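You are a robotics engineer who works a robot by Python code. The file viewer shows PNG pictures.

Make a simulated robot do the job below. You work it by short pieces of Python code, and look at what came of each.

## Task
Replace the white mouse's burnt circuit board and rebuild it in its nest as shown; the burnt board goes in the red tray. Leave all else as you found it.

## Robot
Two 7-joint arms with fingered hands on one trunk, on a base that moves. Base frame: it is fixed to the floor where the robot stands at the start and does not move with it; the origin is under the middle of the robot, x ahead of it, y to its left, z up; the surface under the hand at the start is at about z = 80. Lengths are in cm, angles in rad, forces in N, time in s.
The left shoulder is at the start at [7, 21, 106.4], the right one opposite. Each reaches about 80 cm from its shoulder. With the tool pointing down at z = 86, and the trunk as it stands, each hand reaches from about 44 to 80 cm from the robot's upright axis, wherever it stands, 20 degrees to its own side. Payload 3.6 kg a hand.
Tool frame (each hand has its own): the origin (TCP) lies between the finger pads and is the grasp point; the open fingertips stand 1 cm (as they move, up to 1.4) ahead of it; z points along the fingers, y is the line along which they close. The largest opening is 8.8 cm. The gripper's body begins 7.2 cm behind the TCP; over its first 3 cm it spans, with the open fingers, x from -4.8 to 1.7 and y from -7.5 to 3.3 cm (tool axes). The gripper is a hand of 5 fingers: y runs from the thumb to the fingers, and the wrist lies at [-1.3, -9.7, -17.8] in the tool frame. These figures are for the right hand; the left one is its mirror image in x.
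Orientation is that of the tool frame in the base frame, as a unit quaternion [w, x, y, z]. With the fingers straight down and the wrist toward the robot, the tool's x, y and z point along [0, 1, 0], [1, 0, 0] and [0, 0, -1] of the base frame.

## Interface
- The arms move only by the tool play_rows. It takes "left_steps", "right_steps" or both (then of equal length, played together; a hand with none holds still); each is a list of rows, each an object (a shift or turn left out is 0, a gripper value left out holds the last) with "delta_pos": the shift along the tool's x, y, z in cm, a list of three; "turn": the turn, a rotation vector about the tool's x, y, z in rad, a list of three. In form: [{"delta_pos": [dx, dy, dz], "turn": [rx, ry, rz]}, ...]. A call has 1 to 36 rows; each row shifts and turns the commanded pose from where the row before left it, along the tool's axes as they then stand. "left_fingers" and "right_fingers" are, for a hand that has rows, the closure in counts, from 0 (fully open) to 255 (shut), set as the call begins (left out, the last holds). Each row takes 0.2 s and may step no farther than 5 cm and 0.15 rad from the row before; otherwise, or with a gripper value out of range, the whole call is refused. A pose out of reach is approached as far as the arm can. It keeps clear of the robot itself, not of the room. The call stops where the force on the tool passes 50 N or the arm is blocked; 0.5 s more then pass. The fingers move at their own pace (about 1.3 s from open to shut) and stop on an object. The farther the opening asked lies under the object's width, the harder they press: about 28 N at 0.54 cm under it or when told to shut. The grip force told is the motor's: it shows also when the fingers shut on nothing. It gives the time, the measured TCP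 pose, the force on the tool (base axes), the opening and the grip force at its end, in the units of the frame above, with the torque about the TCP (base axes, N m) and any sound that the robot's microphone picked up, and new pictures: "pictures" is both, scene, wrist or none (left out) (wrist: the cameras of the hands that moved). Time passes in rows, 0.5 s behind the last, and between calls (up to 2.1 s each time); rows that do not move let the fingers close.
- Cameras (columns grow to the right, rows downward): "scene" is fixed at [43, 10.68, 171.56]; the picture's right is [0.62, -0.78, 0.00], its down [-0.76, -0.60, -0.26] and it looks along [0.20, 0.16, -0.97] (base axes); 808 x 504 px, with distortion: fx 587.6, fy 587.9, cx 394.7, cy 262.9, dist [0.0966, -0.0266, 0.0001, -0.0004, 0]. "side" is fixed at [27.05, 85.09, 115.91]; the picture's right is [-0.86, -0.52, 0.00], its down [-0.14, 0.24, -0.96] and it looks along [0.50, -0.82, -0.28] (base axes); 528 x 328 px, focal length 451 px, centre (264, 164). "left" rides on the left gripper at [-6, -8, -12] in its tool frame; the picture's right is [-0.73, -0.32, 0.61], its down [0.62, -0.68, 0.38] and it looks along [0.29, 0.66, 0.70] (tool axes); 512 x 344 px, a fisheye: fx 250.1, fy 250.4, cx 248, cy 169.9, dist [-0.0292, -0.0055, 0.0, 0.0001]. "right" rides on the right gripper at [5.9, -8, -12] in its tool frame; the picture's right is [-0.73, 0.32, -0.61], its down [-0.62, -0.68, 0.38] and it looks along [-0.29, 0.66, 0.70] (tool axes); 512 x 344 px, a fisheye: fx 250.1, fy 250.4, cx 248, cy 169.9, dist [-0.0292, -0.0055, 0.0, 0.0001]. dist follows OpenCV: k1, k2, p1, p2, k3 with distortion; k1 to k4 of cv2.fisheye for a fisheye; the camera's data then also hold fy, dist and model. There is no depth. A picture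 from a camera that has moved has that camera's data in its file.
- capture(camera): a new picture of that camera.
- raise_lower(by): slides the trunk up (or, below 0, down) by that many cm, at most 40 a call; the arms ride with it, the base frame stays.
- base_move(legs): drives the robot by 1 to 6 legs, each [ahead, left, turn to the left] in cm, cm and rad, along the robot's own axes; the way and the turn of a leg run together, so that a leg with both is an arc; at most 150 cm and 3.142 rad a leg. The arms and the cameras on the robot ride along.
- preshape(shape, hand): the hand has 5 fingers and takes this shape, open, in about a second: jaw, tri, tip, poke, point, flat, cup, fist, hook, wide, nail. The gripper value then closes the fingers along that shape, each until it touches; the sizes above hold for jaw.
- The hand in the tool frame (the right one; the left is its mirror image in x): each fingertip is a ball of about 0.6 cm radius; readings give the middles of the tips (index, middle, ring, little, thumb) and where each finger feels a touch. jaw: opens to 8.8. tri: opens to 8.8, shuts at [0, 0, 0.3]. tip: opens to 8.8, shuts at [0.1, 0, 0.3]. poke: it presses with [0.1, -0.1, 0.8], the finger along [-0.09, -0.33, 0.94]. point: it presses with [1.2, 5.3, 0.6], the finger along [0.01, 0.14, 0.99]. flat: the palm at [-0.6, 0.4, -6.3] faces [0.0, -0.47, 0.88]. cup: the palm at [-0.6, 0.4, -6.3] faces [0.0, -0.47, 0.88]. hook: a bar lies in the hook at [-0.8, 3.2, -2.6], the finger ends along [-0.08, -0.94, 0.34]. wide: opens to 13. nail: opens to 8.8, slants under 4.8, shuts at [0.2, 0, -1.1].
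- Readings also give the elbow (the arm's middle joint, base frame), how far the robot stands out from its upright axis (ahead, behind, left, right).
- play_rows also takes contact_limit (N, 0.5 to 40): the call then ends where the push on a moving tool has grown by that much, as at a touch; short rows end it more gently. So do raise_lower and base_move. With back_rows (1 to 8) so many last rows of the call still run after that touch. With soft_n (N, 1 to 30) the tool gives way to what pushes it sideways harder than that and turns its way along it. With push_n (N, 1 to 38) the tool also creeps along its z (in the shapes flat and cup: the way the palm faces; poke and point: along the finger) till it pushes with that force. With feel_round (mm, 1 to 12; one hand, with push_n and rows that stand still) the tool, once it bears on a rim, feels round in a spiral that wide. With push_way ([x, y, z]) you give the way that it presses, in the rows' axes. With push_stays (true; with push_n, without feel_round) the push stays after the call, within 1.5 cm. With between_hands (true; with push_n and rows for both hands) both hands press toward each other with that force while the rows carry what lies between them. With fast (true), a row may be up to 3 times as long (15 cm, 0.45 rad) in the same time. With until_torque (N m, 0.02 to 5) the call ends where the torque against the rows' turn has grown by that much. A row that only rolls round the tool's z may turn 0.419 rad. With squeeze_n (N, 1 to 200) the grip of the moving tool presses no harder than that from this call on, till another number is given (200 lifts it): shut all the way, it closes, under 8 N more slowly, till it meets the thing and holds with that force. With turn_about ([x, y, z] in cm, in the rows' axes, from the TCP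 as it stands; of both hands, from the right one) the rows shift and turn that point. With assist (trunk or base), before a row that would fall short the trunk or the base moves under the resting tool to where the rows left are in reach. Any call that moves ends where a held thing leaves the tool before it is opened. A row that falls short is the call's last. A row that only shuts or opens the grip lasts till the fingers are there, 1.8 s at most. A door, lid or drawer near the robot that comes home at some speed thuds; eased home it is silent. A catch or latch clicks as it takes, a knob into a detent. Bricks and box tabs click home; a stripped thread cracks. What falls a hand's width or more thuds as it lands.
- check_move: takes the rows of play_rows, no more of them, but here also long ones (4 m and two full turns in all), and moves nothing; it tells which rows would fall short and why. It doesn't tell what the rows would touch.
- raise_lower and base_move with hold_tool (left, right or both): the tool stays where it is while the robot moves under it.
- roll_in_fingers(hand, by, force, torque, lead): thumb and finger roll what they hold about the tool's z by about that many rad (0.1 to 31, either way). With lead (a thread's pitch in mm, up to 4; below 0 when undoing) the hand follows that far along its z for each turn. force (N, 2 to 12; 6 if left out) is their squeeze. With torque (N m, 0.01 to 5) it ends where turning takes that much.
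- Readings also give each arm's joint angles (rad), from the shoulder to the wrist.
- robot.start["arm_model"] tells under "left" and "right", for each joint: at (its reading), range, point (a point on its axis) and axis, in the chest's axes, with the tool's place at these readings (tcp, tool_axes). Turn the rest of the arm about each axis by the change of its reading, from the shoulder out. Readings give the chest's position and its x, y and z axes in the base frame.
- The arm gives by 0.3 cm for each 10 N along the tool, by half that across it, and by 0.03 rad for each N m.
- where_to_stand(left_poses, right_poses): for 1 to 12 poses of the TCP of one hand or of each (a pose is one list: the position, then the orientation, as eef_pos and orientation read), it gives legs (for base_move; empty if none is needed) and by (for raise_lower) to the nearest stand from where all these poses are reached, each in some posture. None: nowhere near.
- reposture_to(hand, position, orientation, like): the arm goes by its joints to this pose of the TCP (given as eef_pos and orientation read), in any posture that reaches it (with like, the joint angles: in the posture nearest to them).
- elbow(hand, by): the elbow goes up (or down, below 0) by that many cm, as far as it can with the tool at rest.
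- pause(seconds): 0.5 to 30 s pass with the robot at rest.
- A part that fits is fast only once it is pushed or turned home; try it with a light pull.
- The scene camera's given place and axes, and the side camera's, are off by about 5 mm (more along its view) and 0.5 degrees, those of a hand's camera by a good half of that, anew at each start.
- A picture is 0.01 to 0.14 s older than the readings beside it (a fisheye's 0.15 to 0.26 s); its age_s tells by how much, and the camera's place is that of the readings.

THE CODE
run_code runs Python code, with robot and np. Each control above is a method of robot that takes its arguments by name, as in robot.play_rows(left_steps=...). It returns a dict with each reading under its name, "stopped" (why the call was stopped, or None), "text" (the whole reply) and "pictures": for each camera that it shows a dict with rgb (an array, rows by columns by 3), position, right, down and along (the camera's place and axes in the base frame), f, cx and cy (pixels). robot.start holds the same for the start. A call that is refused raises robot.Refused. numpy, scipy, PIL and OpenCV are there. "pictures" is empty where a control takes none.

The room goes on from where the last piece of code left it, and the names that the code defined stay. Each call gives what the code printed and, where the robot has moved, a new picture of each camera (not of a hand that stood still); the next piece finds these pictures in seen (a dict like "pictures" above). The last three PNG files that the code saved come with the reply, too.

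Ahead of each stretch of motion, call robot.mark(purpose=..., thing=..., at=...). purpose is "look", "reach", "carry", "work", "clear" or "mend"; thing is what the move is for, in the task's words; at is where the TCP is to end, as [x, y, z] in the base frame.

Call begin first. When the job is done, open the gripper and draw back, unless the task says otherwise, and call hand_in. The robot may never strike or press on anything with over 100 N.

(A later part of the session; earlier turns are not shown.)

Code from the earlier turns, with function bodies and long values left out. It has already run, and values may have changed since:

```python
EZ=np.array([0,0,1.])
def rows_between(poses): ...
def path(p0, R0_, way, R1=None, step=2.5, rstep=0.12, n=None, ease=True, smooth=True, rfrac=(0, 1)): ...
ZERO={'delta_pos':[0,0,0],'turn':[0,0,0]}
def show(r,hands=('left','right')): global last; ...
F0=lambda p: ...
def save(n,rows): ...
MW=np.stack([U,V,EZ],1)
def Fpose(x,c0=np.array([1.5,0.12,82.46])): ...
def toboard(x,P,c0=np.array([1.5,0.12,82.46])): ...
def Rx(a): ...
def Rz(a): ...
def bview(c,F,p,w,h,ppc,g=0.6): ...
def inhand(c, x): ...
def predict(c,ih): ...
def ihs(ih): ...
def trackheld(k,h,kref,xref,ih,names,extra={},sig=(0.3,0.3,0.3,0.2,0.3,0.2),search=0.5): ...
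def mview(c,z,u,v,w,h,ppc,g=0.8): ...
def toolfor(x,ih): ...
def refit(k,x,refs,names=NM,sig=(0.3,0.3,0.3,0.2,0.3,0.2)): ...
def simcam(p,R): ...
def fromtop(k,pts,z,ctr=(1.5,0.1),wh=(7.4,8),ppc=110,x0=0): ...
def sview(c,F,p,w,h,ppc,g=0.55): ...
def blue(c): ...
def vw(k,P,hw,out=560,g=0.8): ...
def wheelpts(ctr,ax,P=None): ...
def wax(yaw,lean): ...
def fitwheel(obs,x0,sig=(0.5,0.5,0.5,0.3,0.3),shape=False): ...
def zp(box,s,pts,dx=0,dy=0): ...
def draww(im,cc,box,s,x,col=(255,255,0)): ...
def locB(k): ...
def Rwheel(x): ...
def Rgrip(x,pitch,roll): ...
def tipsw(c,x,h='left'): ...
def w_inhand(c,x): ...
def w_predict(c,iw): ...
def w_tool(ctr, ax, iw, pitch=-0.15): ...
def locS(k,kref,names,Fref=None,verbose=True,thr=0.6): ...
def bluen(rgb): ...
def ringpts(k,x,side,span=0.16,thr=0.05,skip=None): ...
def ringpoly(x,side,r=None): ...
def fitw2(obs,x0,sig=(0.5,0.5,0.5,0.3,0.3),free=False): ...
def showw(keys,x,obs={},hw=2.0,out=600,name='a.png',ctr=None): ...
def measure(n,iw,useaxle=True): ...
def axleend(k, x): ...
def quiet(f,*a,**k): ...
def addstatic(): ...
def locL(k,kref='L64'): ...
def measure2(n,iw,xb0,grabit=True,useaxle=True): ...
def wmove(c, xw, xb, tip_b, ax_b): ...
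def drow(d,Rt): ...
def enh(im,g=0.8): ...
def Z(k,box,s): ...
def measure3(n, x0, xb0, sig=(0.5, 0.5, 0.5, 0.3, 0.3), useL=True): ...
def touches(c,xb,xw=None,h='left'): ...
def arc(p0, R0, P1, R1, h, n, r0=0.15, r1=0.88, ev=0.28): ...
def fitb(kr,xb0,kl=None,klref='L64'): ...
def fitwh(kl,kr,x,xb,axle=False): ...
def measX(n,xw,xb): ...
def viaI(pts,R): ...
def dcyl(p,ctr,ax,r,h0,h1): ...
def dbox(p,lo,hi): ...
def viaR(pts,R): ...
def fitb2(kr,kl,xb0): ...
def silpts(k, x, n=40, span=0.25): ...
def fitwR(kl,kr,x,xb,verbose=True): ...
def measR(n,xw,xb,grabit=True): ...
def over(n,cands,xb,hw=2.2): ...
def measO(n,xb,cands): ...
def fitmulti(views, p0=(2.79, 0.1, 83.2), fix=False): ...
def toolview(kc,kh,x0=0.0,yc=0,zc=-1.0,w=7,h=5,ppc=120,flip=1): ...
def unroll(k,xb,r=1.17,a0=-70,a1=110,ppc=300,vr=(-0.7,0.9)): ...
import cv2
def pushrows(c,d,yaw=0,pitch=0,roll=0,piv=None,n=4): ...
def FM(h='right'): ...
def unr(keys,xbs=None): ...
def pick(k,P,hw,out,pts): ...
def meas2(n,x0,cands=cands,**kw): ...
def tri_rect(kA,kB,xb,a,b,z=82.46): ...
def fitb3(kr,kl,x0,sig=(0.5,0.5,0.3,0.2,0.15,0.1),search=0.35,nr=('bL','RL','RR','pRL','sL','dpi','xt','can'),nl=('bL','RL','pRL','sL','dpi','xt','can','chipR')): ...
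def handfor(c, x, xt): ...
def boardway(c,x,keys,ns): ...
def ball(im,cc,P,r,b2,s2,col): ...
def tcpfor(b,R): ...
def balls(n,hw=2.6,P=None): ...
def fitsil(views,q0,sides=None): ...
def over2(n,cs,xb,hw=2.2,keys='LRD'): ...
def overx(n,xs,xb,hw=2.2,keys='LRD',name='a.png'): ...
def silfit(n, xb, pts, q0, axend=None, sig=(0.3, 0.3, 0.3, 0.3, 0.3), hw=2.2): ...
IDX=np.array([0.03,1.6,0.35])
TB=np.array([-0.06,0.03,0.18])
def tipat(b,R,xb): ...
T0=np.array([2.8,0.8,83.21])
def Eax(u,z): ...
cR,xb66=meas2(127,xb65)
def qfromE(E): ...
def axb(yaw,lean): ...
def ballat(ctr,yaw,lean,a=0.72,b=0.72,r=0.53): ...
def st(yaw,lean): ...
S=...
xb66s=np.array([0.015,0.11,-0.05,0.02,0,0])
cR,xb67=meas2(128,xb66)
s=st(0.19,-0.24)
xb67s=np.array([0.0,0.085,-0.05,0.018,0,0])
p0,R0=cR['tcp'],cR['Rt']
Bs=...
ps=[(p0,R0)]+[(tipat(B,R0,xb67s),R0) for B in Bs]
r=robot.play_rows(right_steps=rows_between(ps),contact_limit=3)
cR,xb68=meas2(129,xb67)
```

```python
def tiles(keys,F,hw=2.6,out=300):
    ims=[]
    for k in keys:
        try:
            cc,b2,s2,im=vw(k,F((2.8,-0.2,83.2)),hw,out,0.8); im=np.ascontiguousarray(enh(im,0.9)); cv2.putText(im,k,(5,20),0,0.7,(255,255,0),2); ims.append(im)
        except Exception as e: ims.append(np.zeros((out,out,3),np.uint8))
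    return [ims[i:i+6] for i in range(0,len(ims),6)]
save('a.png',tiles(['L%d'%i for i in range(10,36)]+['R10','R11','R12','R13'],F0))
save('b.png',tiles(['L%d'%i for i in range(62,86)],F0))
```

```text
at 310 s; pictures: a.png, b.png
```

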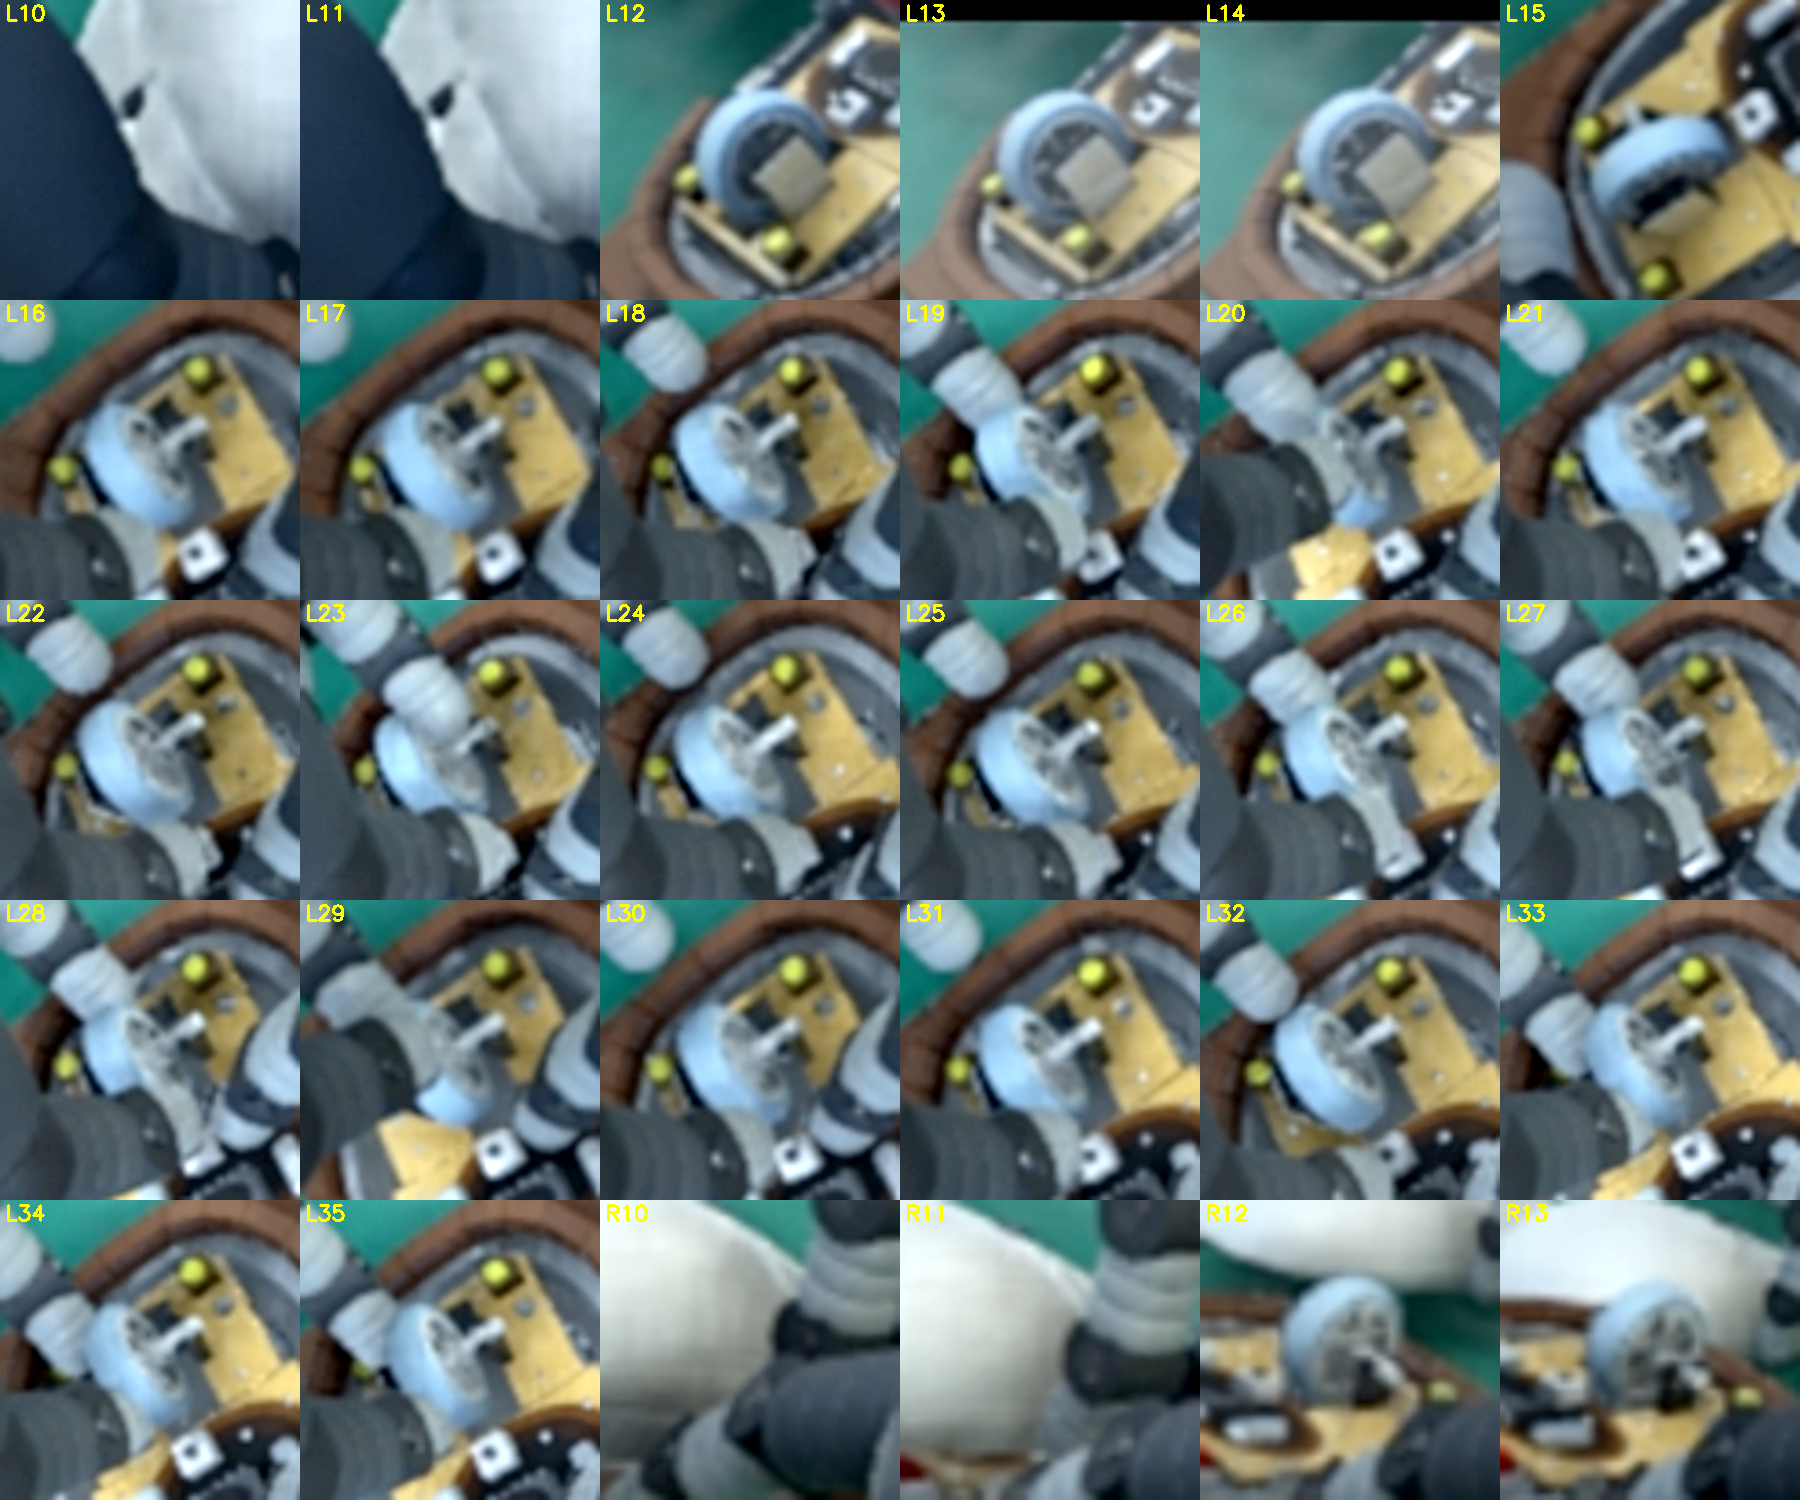

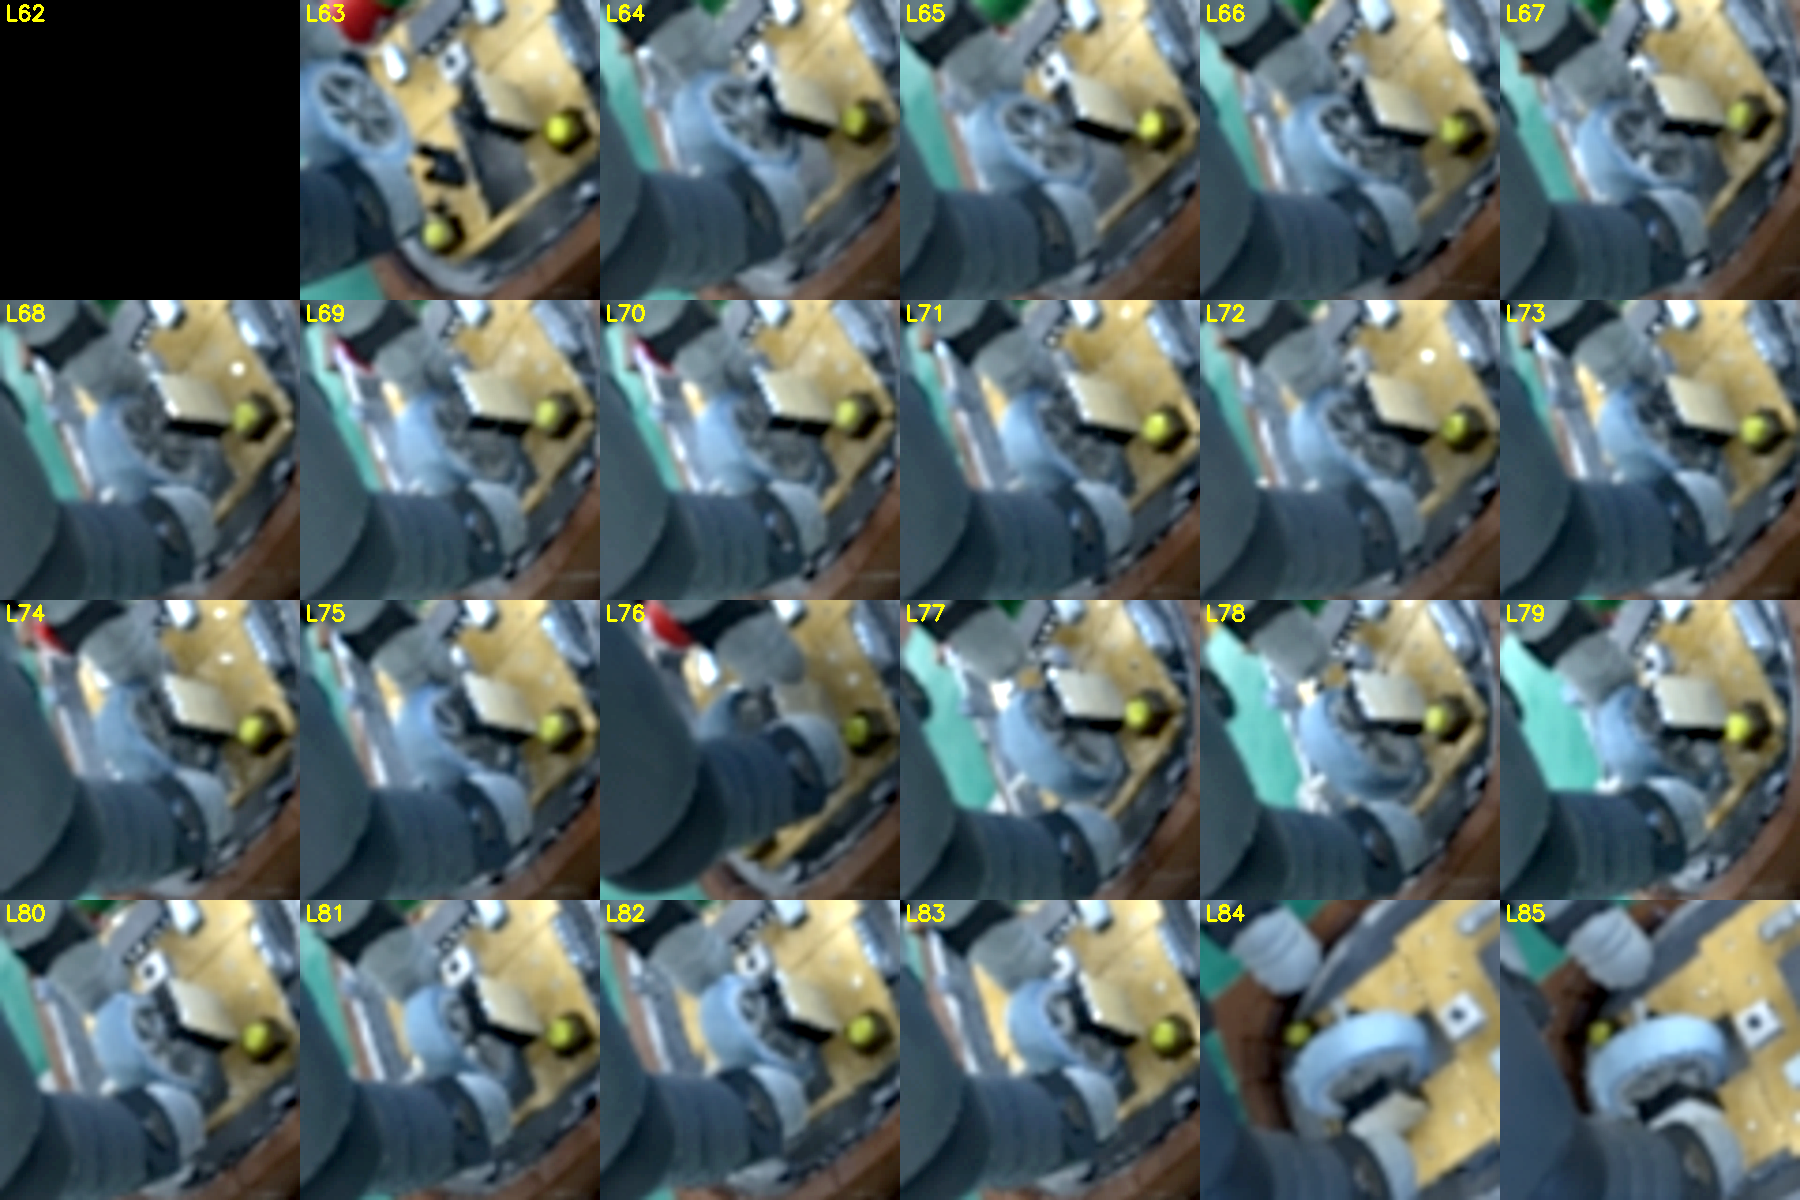

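```python
xb68s=np.array([-0.015,0.095,-0.05,0.019,0,0])
p0,R0=cR['tcp'],cR['Rt']
def truetip(c,xb,t=None): return toboard(xb,c['tcp']+c['Rt']@(IDX if t is None else np.array(t)))-TB
print(truetip(cR,xb68s).round(2))
ps=path(p0,R0,[tipat((3.3,-2.05,84.0),R0,xb68s),tipat((2.75,-2.3,83.62),R0,xb68s),tipat((2.71,-2.15,83.44),R0,xb68s)],n=6)
ps+=path(ps[-1][0],R0,[tipat((2.71,-1.72,83.43),R0,xb68s)],n=4,ease=False)[1:]
for p,_ in ps: print((toboard(xb68s,p+R0@IDX)-TB).round(2))
robot.mark(purpose='reach',thing='scroll wheel axle',at=[float(v) for v in ps[-1][0]])
r=robot.play_rows(right_steps=rows_between(ps)+[ZERO]*2,contact_limit=6); show(r,('right',)); FM()
print(last['right_fingertips'])
cR,xb69=meas2(130,xb68)
print('true tip',truetip(cR,xb69).round(2), truetip(cR,np.r_[xb69[:2],-0.05,xb69[3],0,0]).round(2))
balls(130,P=[Fpose(xb69)((2.74,v,83.21)) for v in (-1.2,-1.35,-1.5)])
```

```text
[ 3.45 -1.28 83.96]
[ 3.45 -1.28 83.96]
[ 3.41 -1.45 83.97]
[ 3.35 -1.73 83.98]
[ 3.21 -2.04 83.93]
[ 2.96 -2.2  83.77]
[ 2.76 -2.25 83.58]
[ 2.71 -2.15 83.44]
[ 2.71 -2.04 83.44]
[ 2.71 -1.94 83.44]
[ 2.71 -1.83 83.43]
[ 2.71 -1.72 83.43]
t 312.6 stopped: None
  right [57.56, 17.26, 84.08] M [ 1.31 -1.73 84.08] [-0.074, 0.663, 0.745, -0.023] F [-0.7, -0.2, 0.2] T [0.01, 0.02, -0.02] gap 1.98 grip 0.2 q [1.614, 0.148, -2.005, 2.037, -2.3, 1.157, -1.314]
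  | left_mean force: [0.07, 0.36, 0.04]
  | right_mean force: [-0.09, 0.0, 0.19]
  | right_touch: [[0.51, 1.6, 0.59], -, -, -, -]
F(M) [-0.7 -0.1  0.2] T(M) [ 0.012  0.019 -0.02 ]
[[-0.01, 1.48, 0.23], [-0.67, -0.25, -4.1], [-2.19, -0.59, -4.57], [-3.02, -0.67, -5.23], [0.0, -1.71, 0.17]]
L130 10 med 0.25 corr [-0.02  -0.107 -0.038 -0.004 -0.004  0.   ] sd [0.01 0.01 0.02] tcp M [ 7.04  7.38 87.42]
R130 17 med 0.17 corr [-0.076  0.151 -0.066  0.001  0.001 -0.   ] sd [0.01 0.01 0.02] tcp M [ 1.19 -1.63 84.14]
board [-0.039  0.111 -0.053  0.017  0.011  0.011] sd [0.008 0.009 0.019 0.004 0.01  0.009] res 0.8 {'R130': ['bL', 'RL', 'pRL', 'sL', 'dpi', 'xt', 'can'], 'L130': ['bL', 'RL', 'pRL', 'sL', 'dpi', 'xt', 'can', 'chipR']}
tips [[2.62, -1.73, 83.8], [-0.54, -1.68, 84.25]]
0 tip [-0.01, 1.48, 0.23] touch [ 2.71 -1.19 83.46] 
4 tip [0.0, -1.71, 0.17] touch None 
true tip [ 2.78 -1.72 83.49] [ 2.8  -1.73 83.45]
at 313 s; pictures: scene, right, side, a.png, b.png, c.png
```

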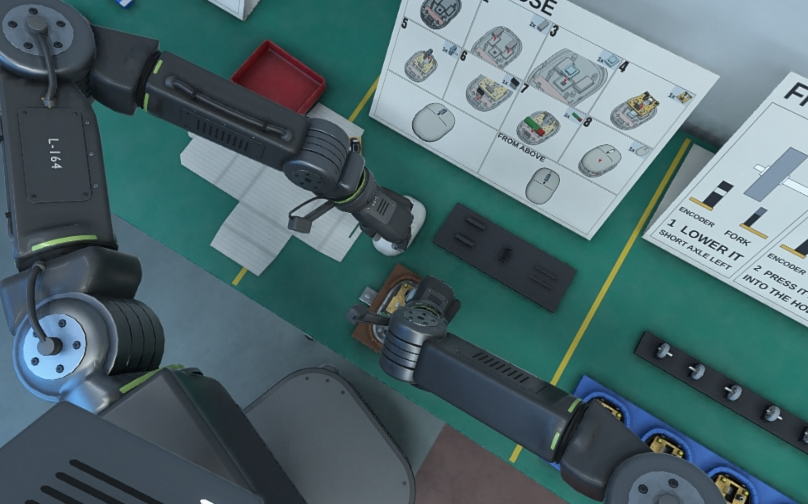

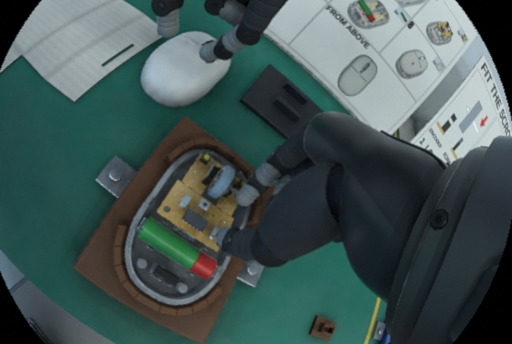

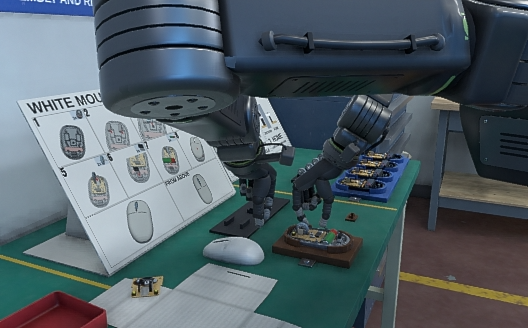

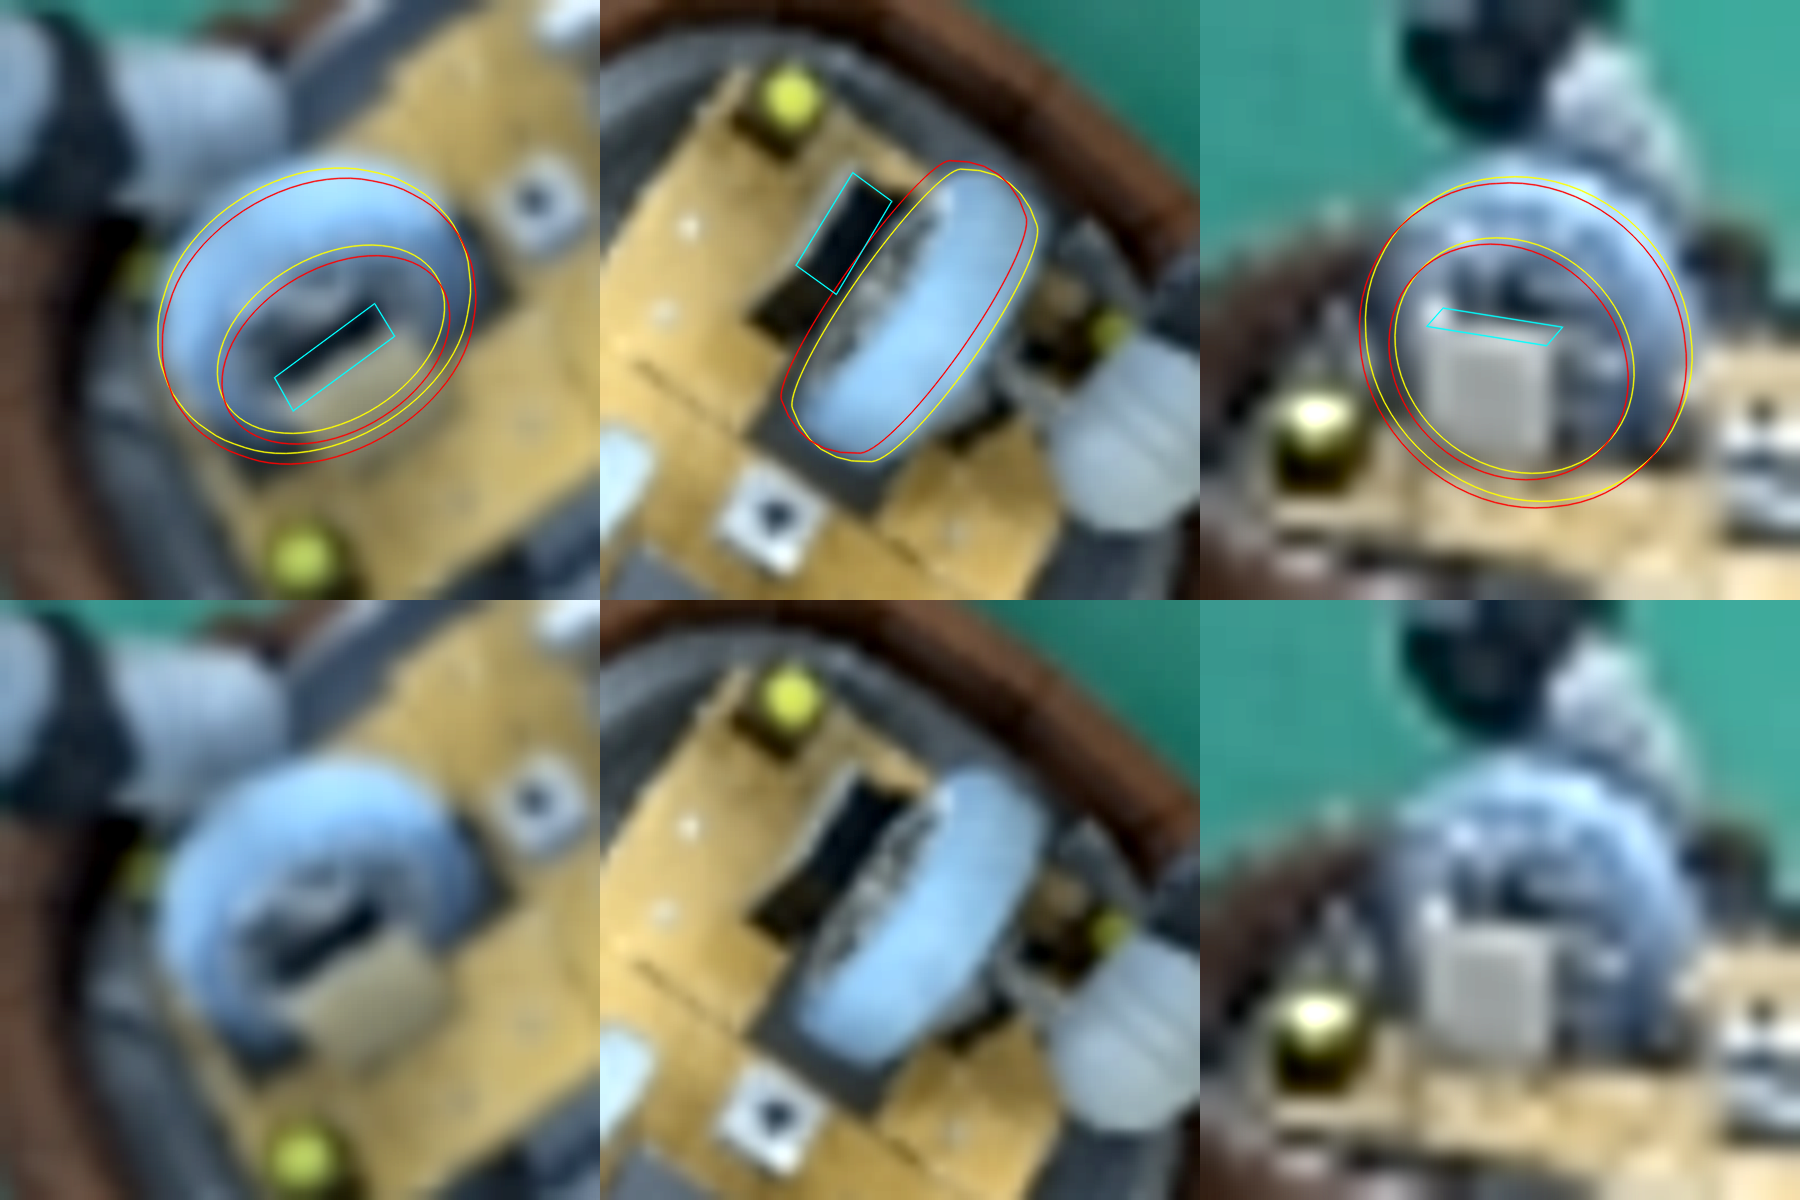

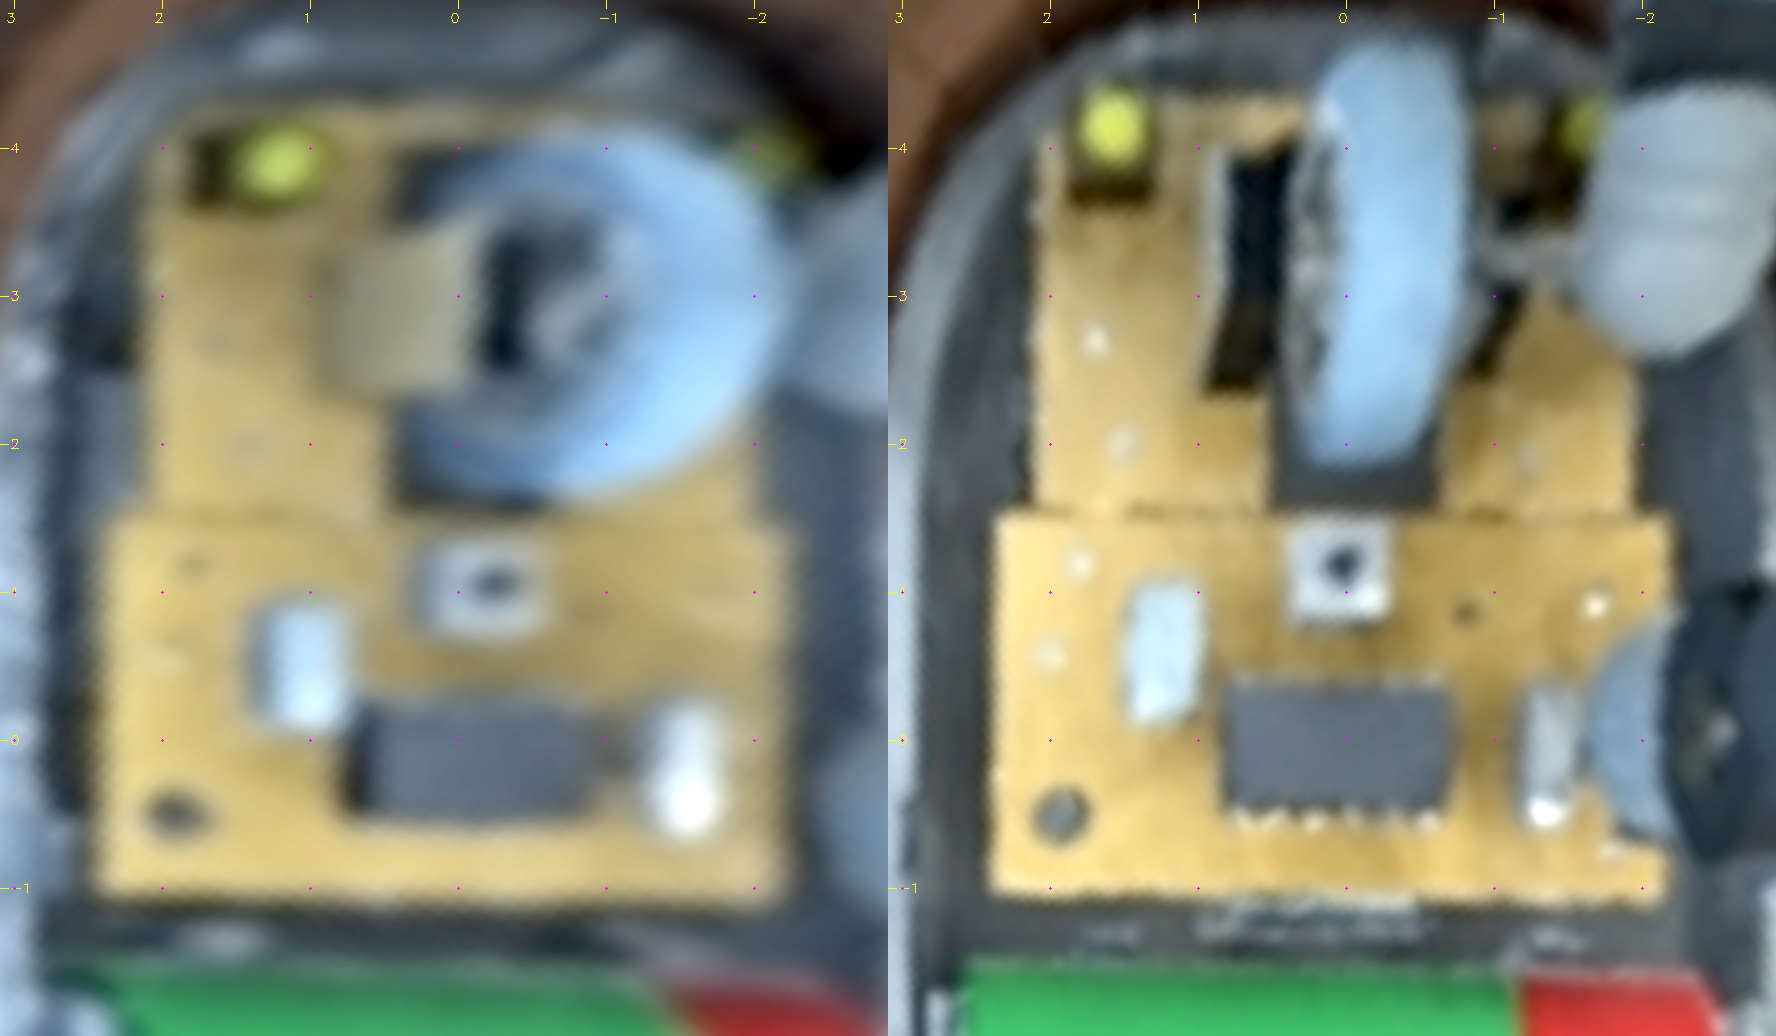

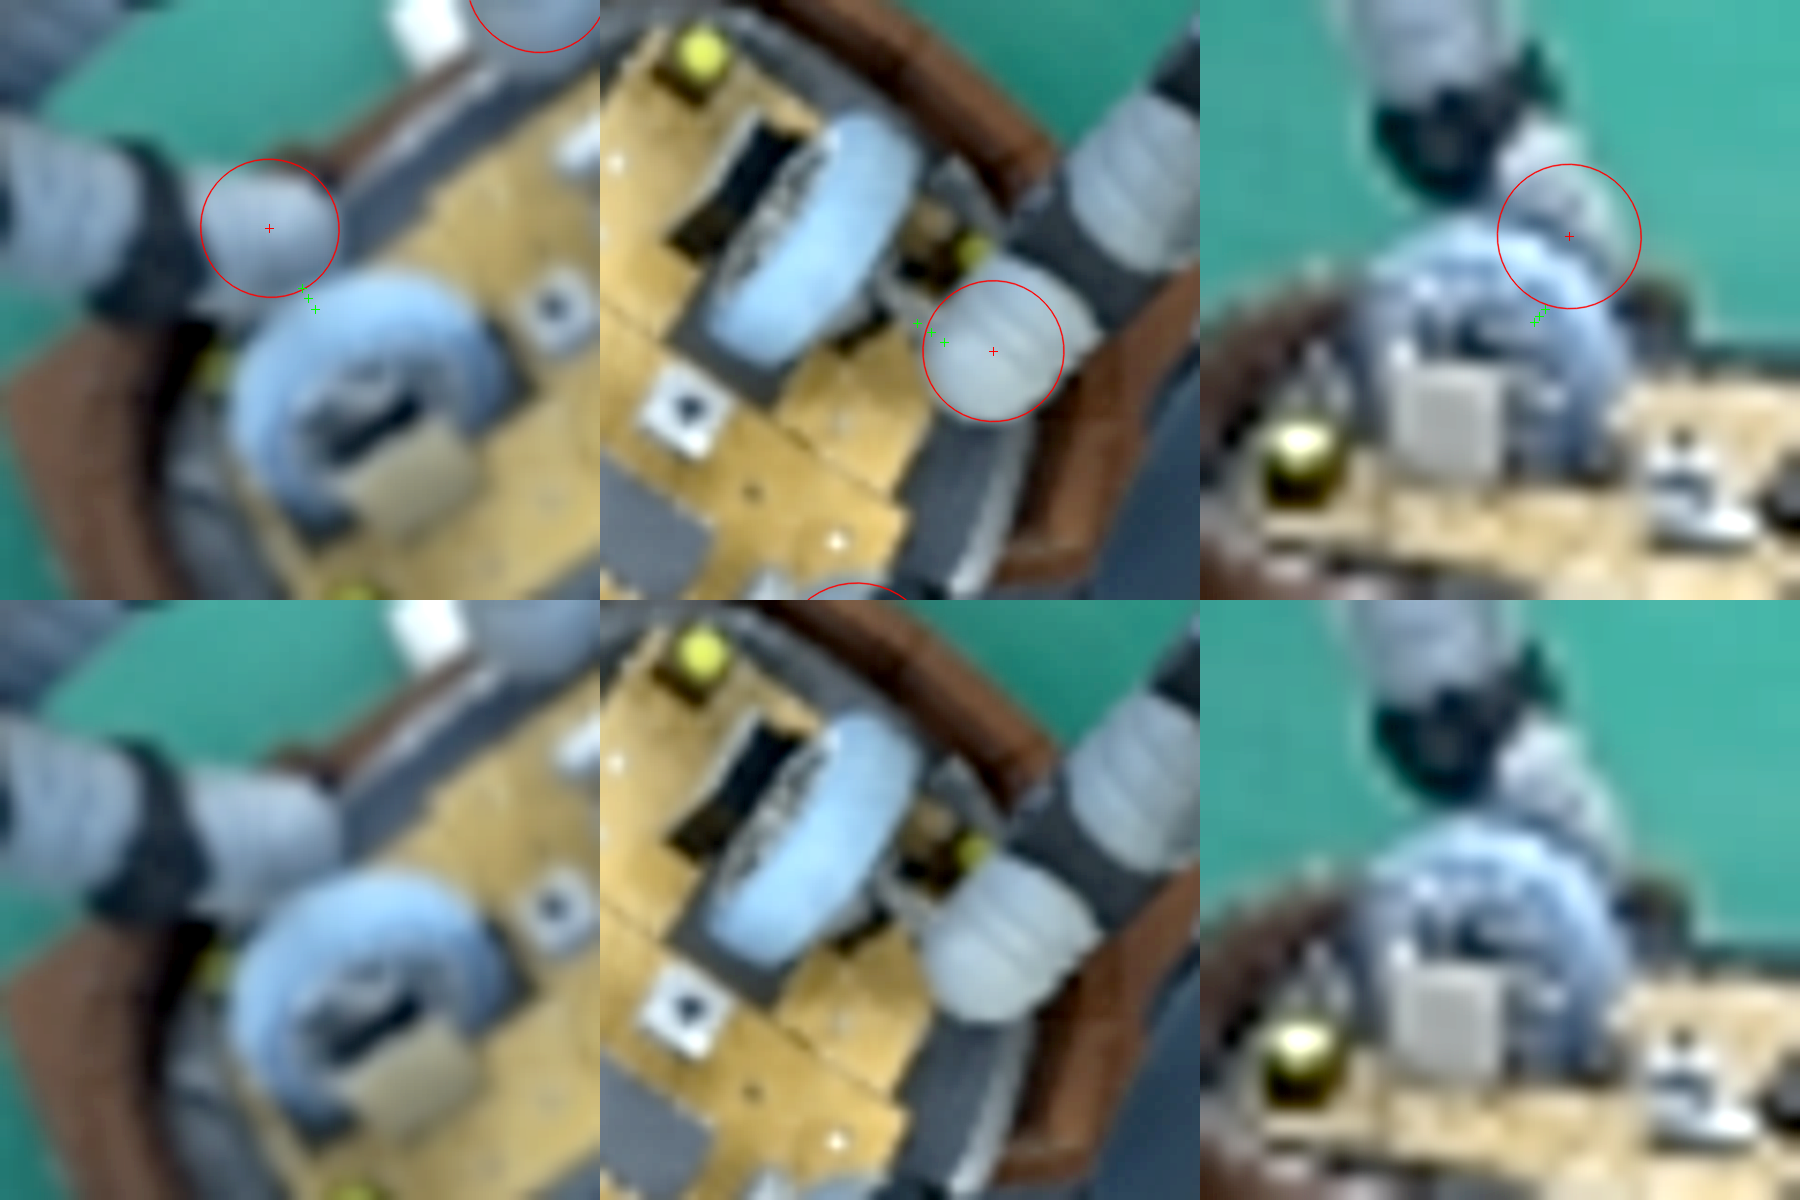

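```python
import inspect
cR,xb70=meas2(131,xb69)
print(xb70)
```

```text
L131 10 med 0.24 corr [-0.02  -0.107 -0.038 -0.004 -0.004  0.   ] sd [0.01 0.01 0.02] tcp M [ 7.04  7.38 87.42]
R131 17 med 0.17 corr [-0.076  0.151 -0.065  0.001  0.001 -0.   ] sd [0.01 0.01 0.02] tcp M [ 1.19 -1.63 84.14]
board [-0.039  0.107 -0.058  0.015  0.01   0.013] sd [0.008 0.009 0.02  0.004 0.01  0.009] res 0.73 {'R131': ['bL', 'RL', 'pRL', 'sL', 'dpi', 'xt', 'can'], 'L131': ['bL', 'RL', 'pRL', 'sL', 'dpi', 'xt', 'can', 'chipR']}
tips [[2.62, -1.73, 83.8], [-0.54, -1.68, 84.25]]
0 tip [-0.01, 1.48, 0.23] touch [ 2.71 -1.18 83.47] 
4 tip [0.0, -1.71, 0.17] touch None 
[-0.03944961  0.10658594 -0.05824331  0.01482756  0.00959886  0.01327212]
at 313 s; pictures: a.png, b.png
```

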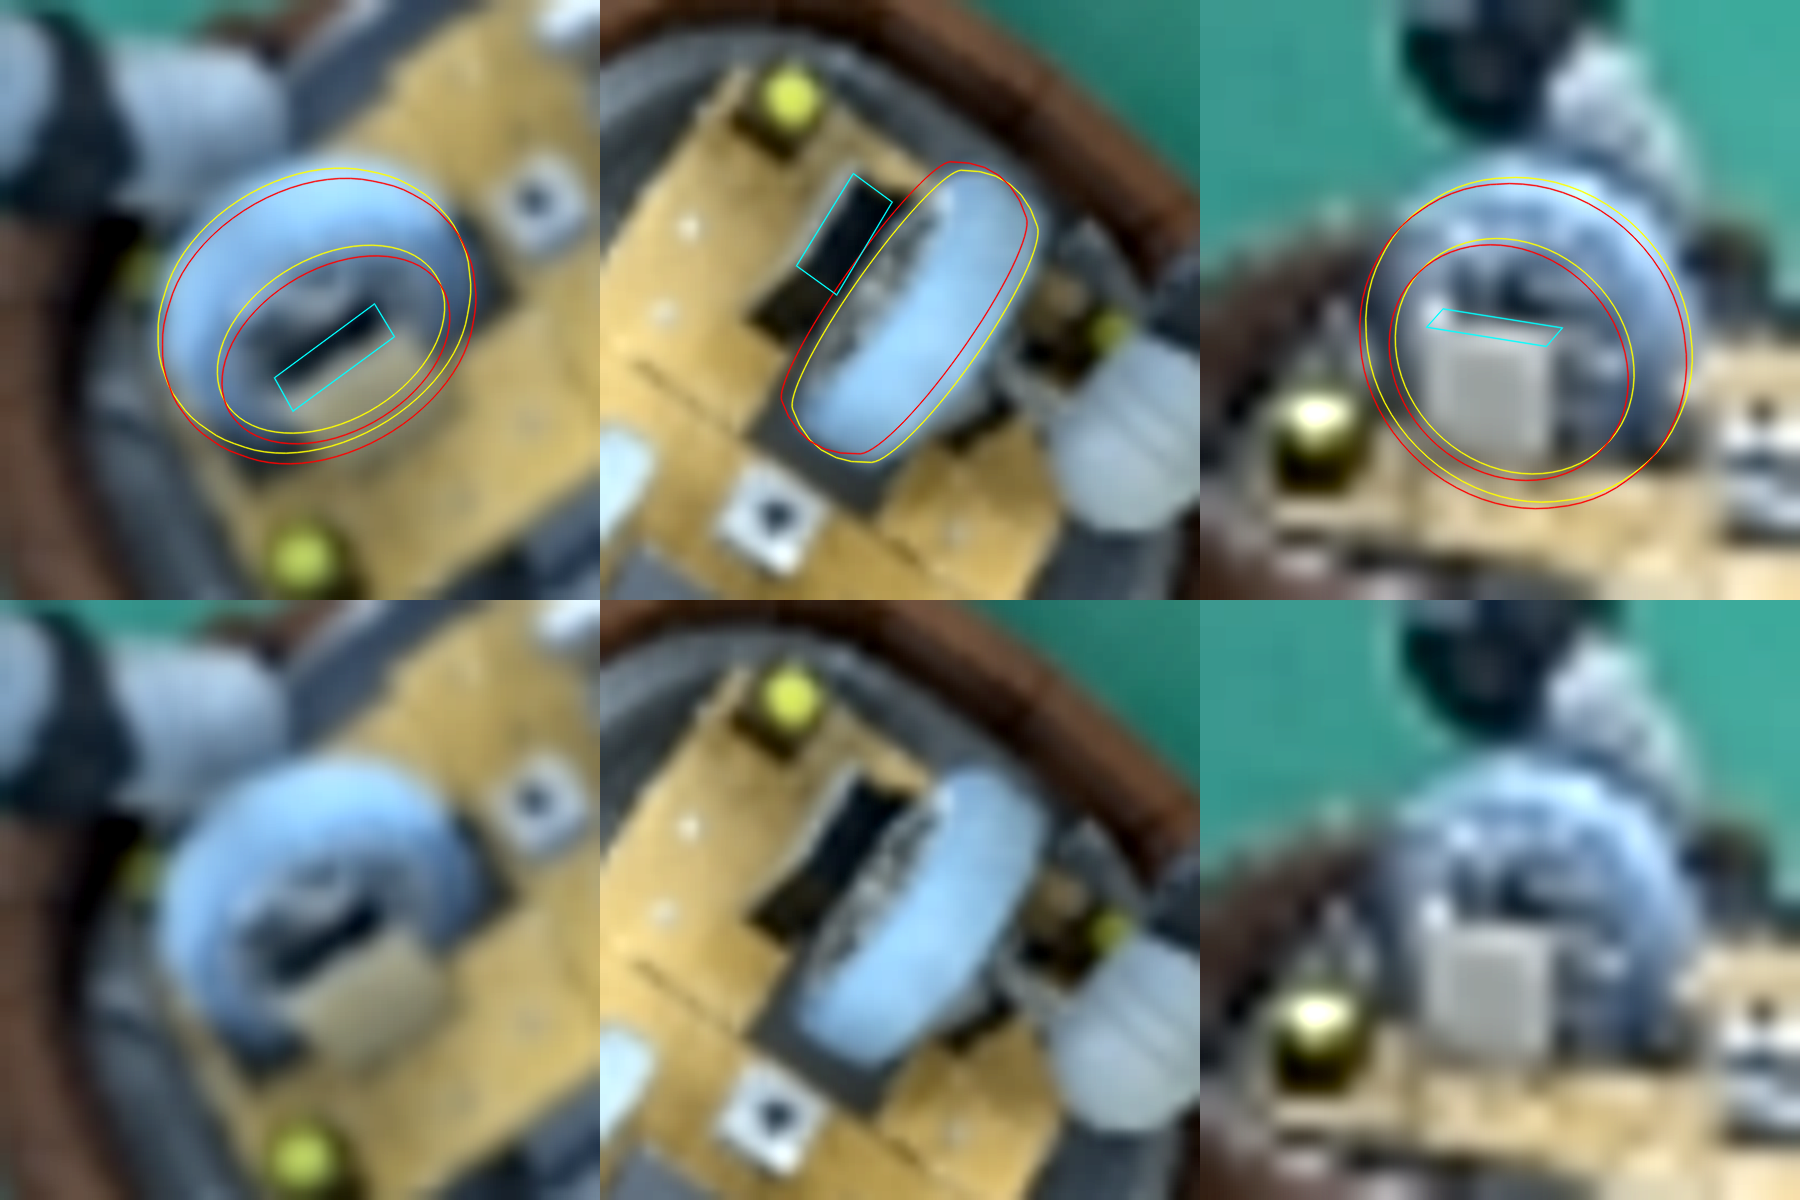

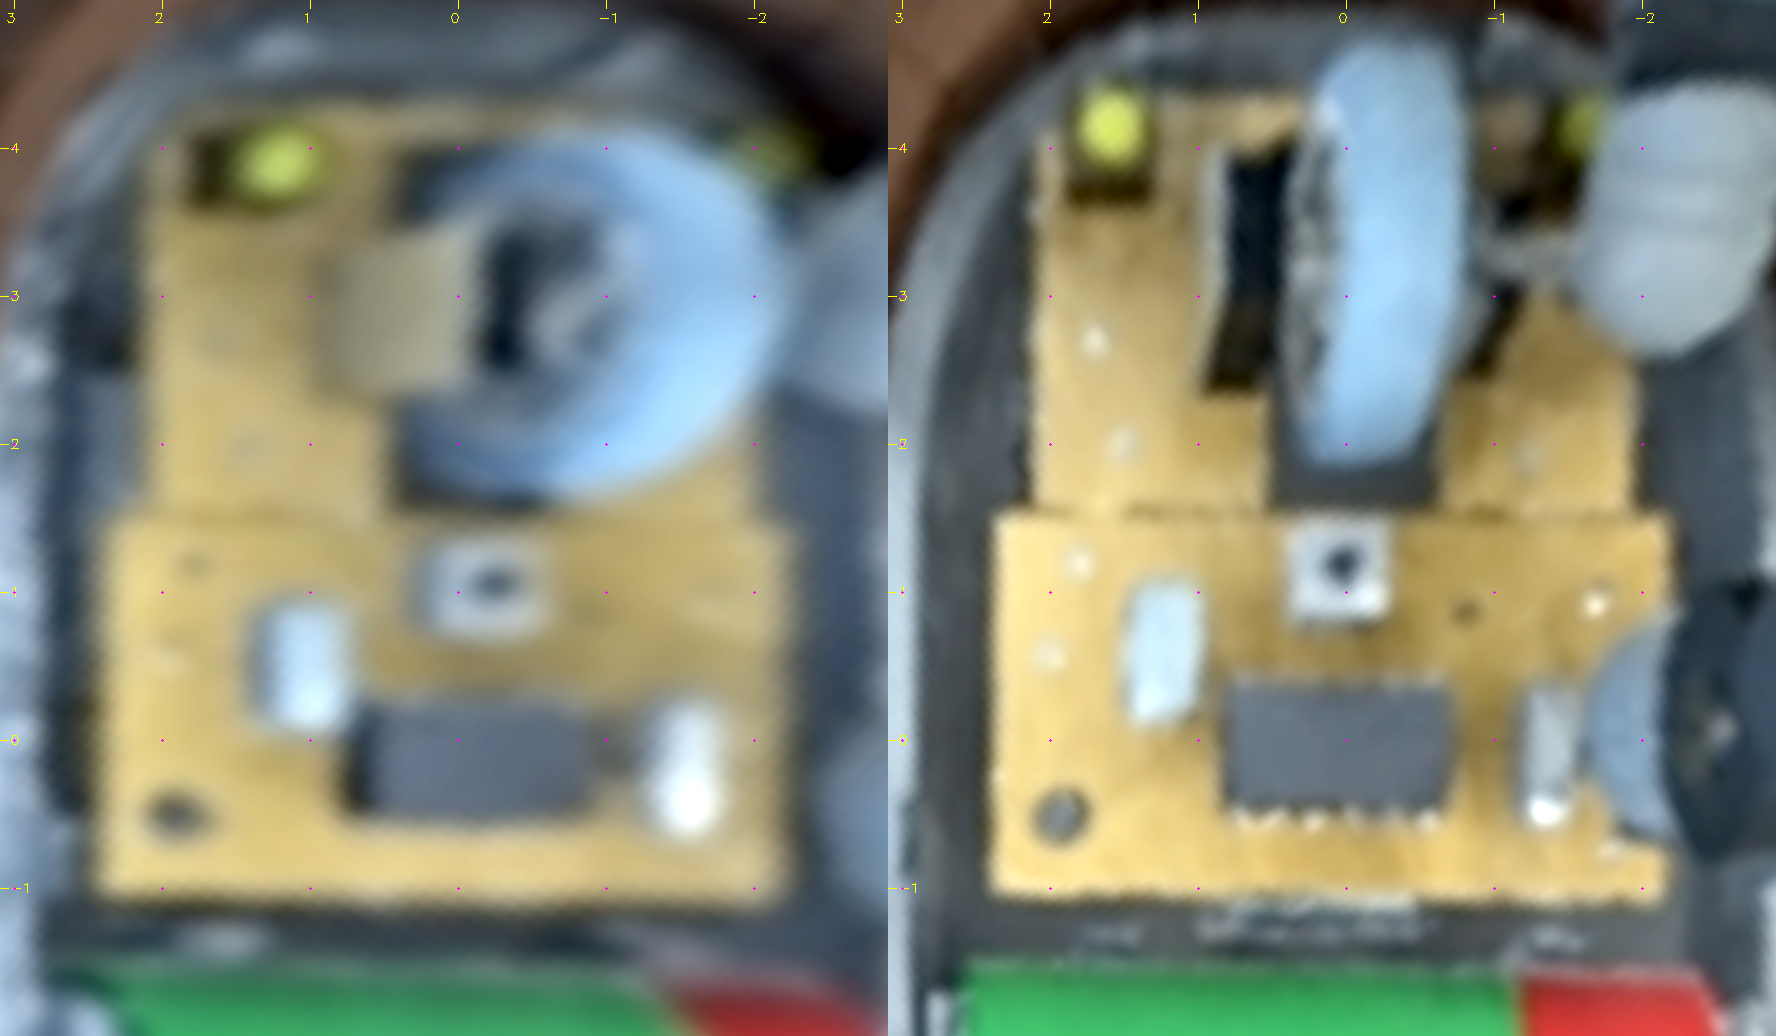

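```python
print(truetip(cR,xb70).round(2))
d=(-0.05,0.27,-0.04)
robot.mark(purpose="work",thing="scroll wheel (press it left into the hole)",at=[float(a) for a in cR['tcp']+MW@np.array(d)])
r=robot.play_rows(right_steps=pushrows(cR,d,n=4)+[ZERO]*2,contact_limit=14); show(r,('right',)); FM()
cR,xb71=meas2(132,xb70); print(truetip(cR,xb71).round(2))
```

```text
[ 2.79 -1.71 83.49]
t 314.0 stopped: None
  right [57.28, 17.54, 84.1] M [ 1.07 -1.42 84.1 ] [-0.075, 0.664, 0.744, -0.023] F [-0.2, -3.9, 1.7] T [-0.02, -0.04, -0.09] gap 1.95 grip 0.0 q [1.613, 0.141, -2.004, 2.037, -2.3, 1.166, -1.307]
  | left_mean force: [0.06, -0.45, -0.2]
  | right_mean force: [0.05, -3.63, 1.06]
  | right_touch: [[0.38, 1.72, 0.62], -, -, -, -]
F(M) [-0.7 -3.8  1.7] T(M) [-0.025 -0.037 -0.09 ]
L132 10 med 0.22 corr [-0.022 -0.106 -0.05  -0.004 -0.004  0.001] sd [0.01 0.01 0.02] tcp M [ 7.04  7.35 87.42]
R132 16 med 0.20 corr [ 0.04   0.026 -0.065 -0.001 -0.001  0.001] sd [0.01 0.02 0.02] tcp M [ 1.05 -1.46 84.16]
board [-0.034  0.113 -0.055  0.024  0.011  0.001] sd [0.008 0.009 0.02  0.004 0.01  0.009] res 0.54 {'R132': ['bL', 'RL', 'pRL', 'sL', 'dpi', 'xt', 'can'], 'L132': ['bL', 'RL', 'pRL', 'sL', 'dpi', 'xt', 'can', 'chipR']}
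tips [[2.57, -1.57, 83.7], [-0.68, -1.49, 84.29]]
0 tip [-0.02, 1.59, 0.33] touch [ 2.68 -1.16 83.42] 
4 tip [0.0, -1.71, 0.17] touch None 
[ 2.64 -1.55 83.5 ]
at 314 s; pictures: scene, side, a.png, b.png
```

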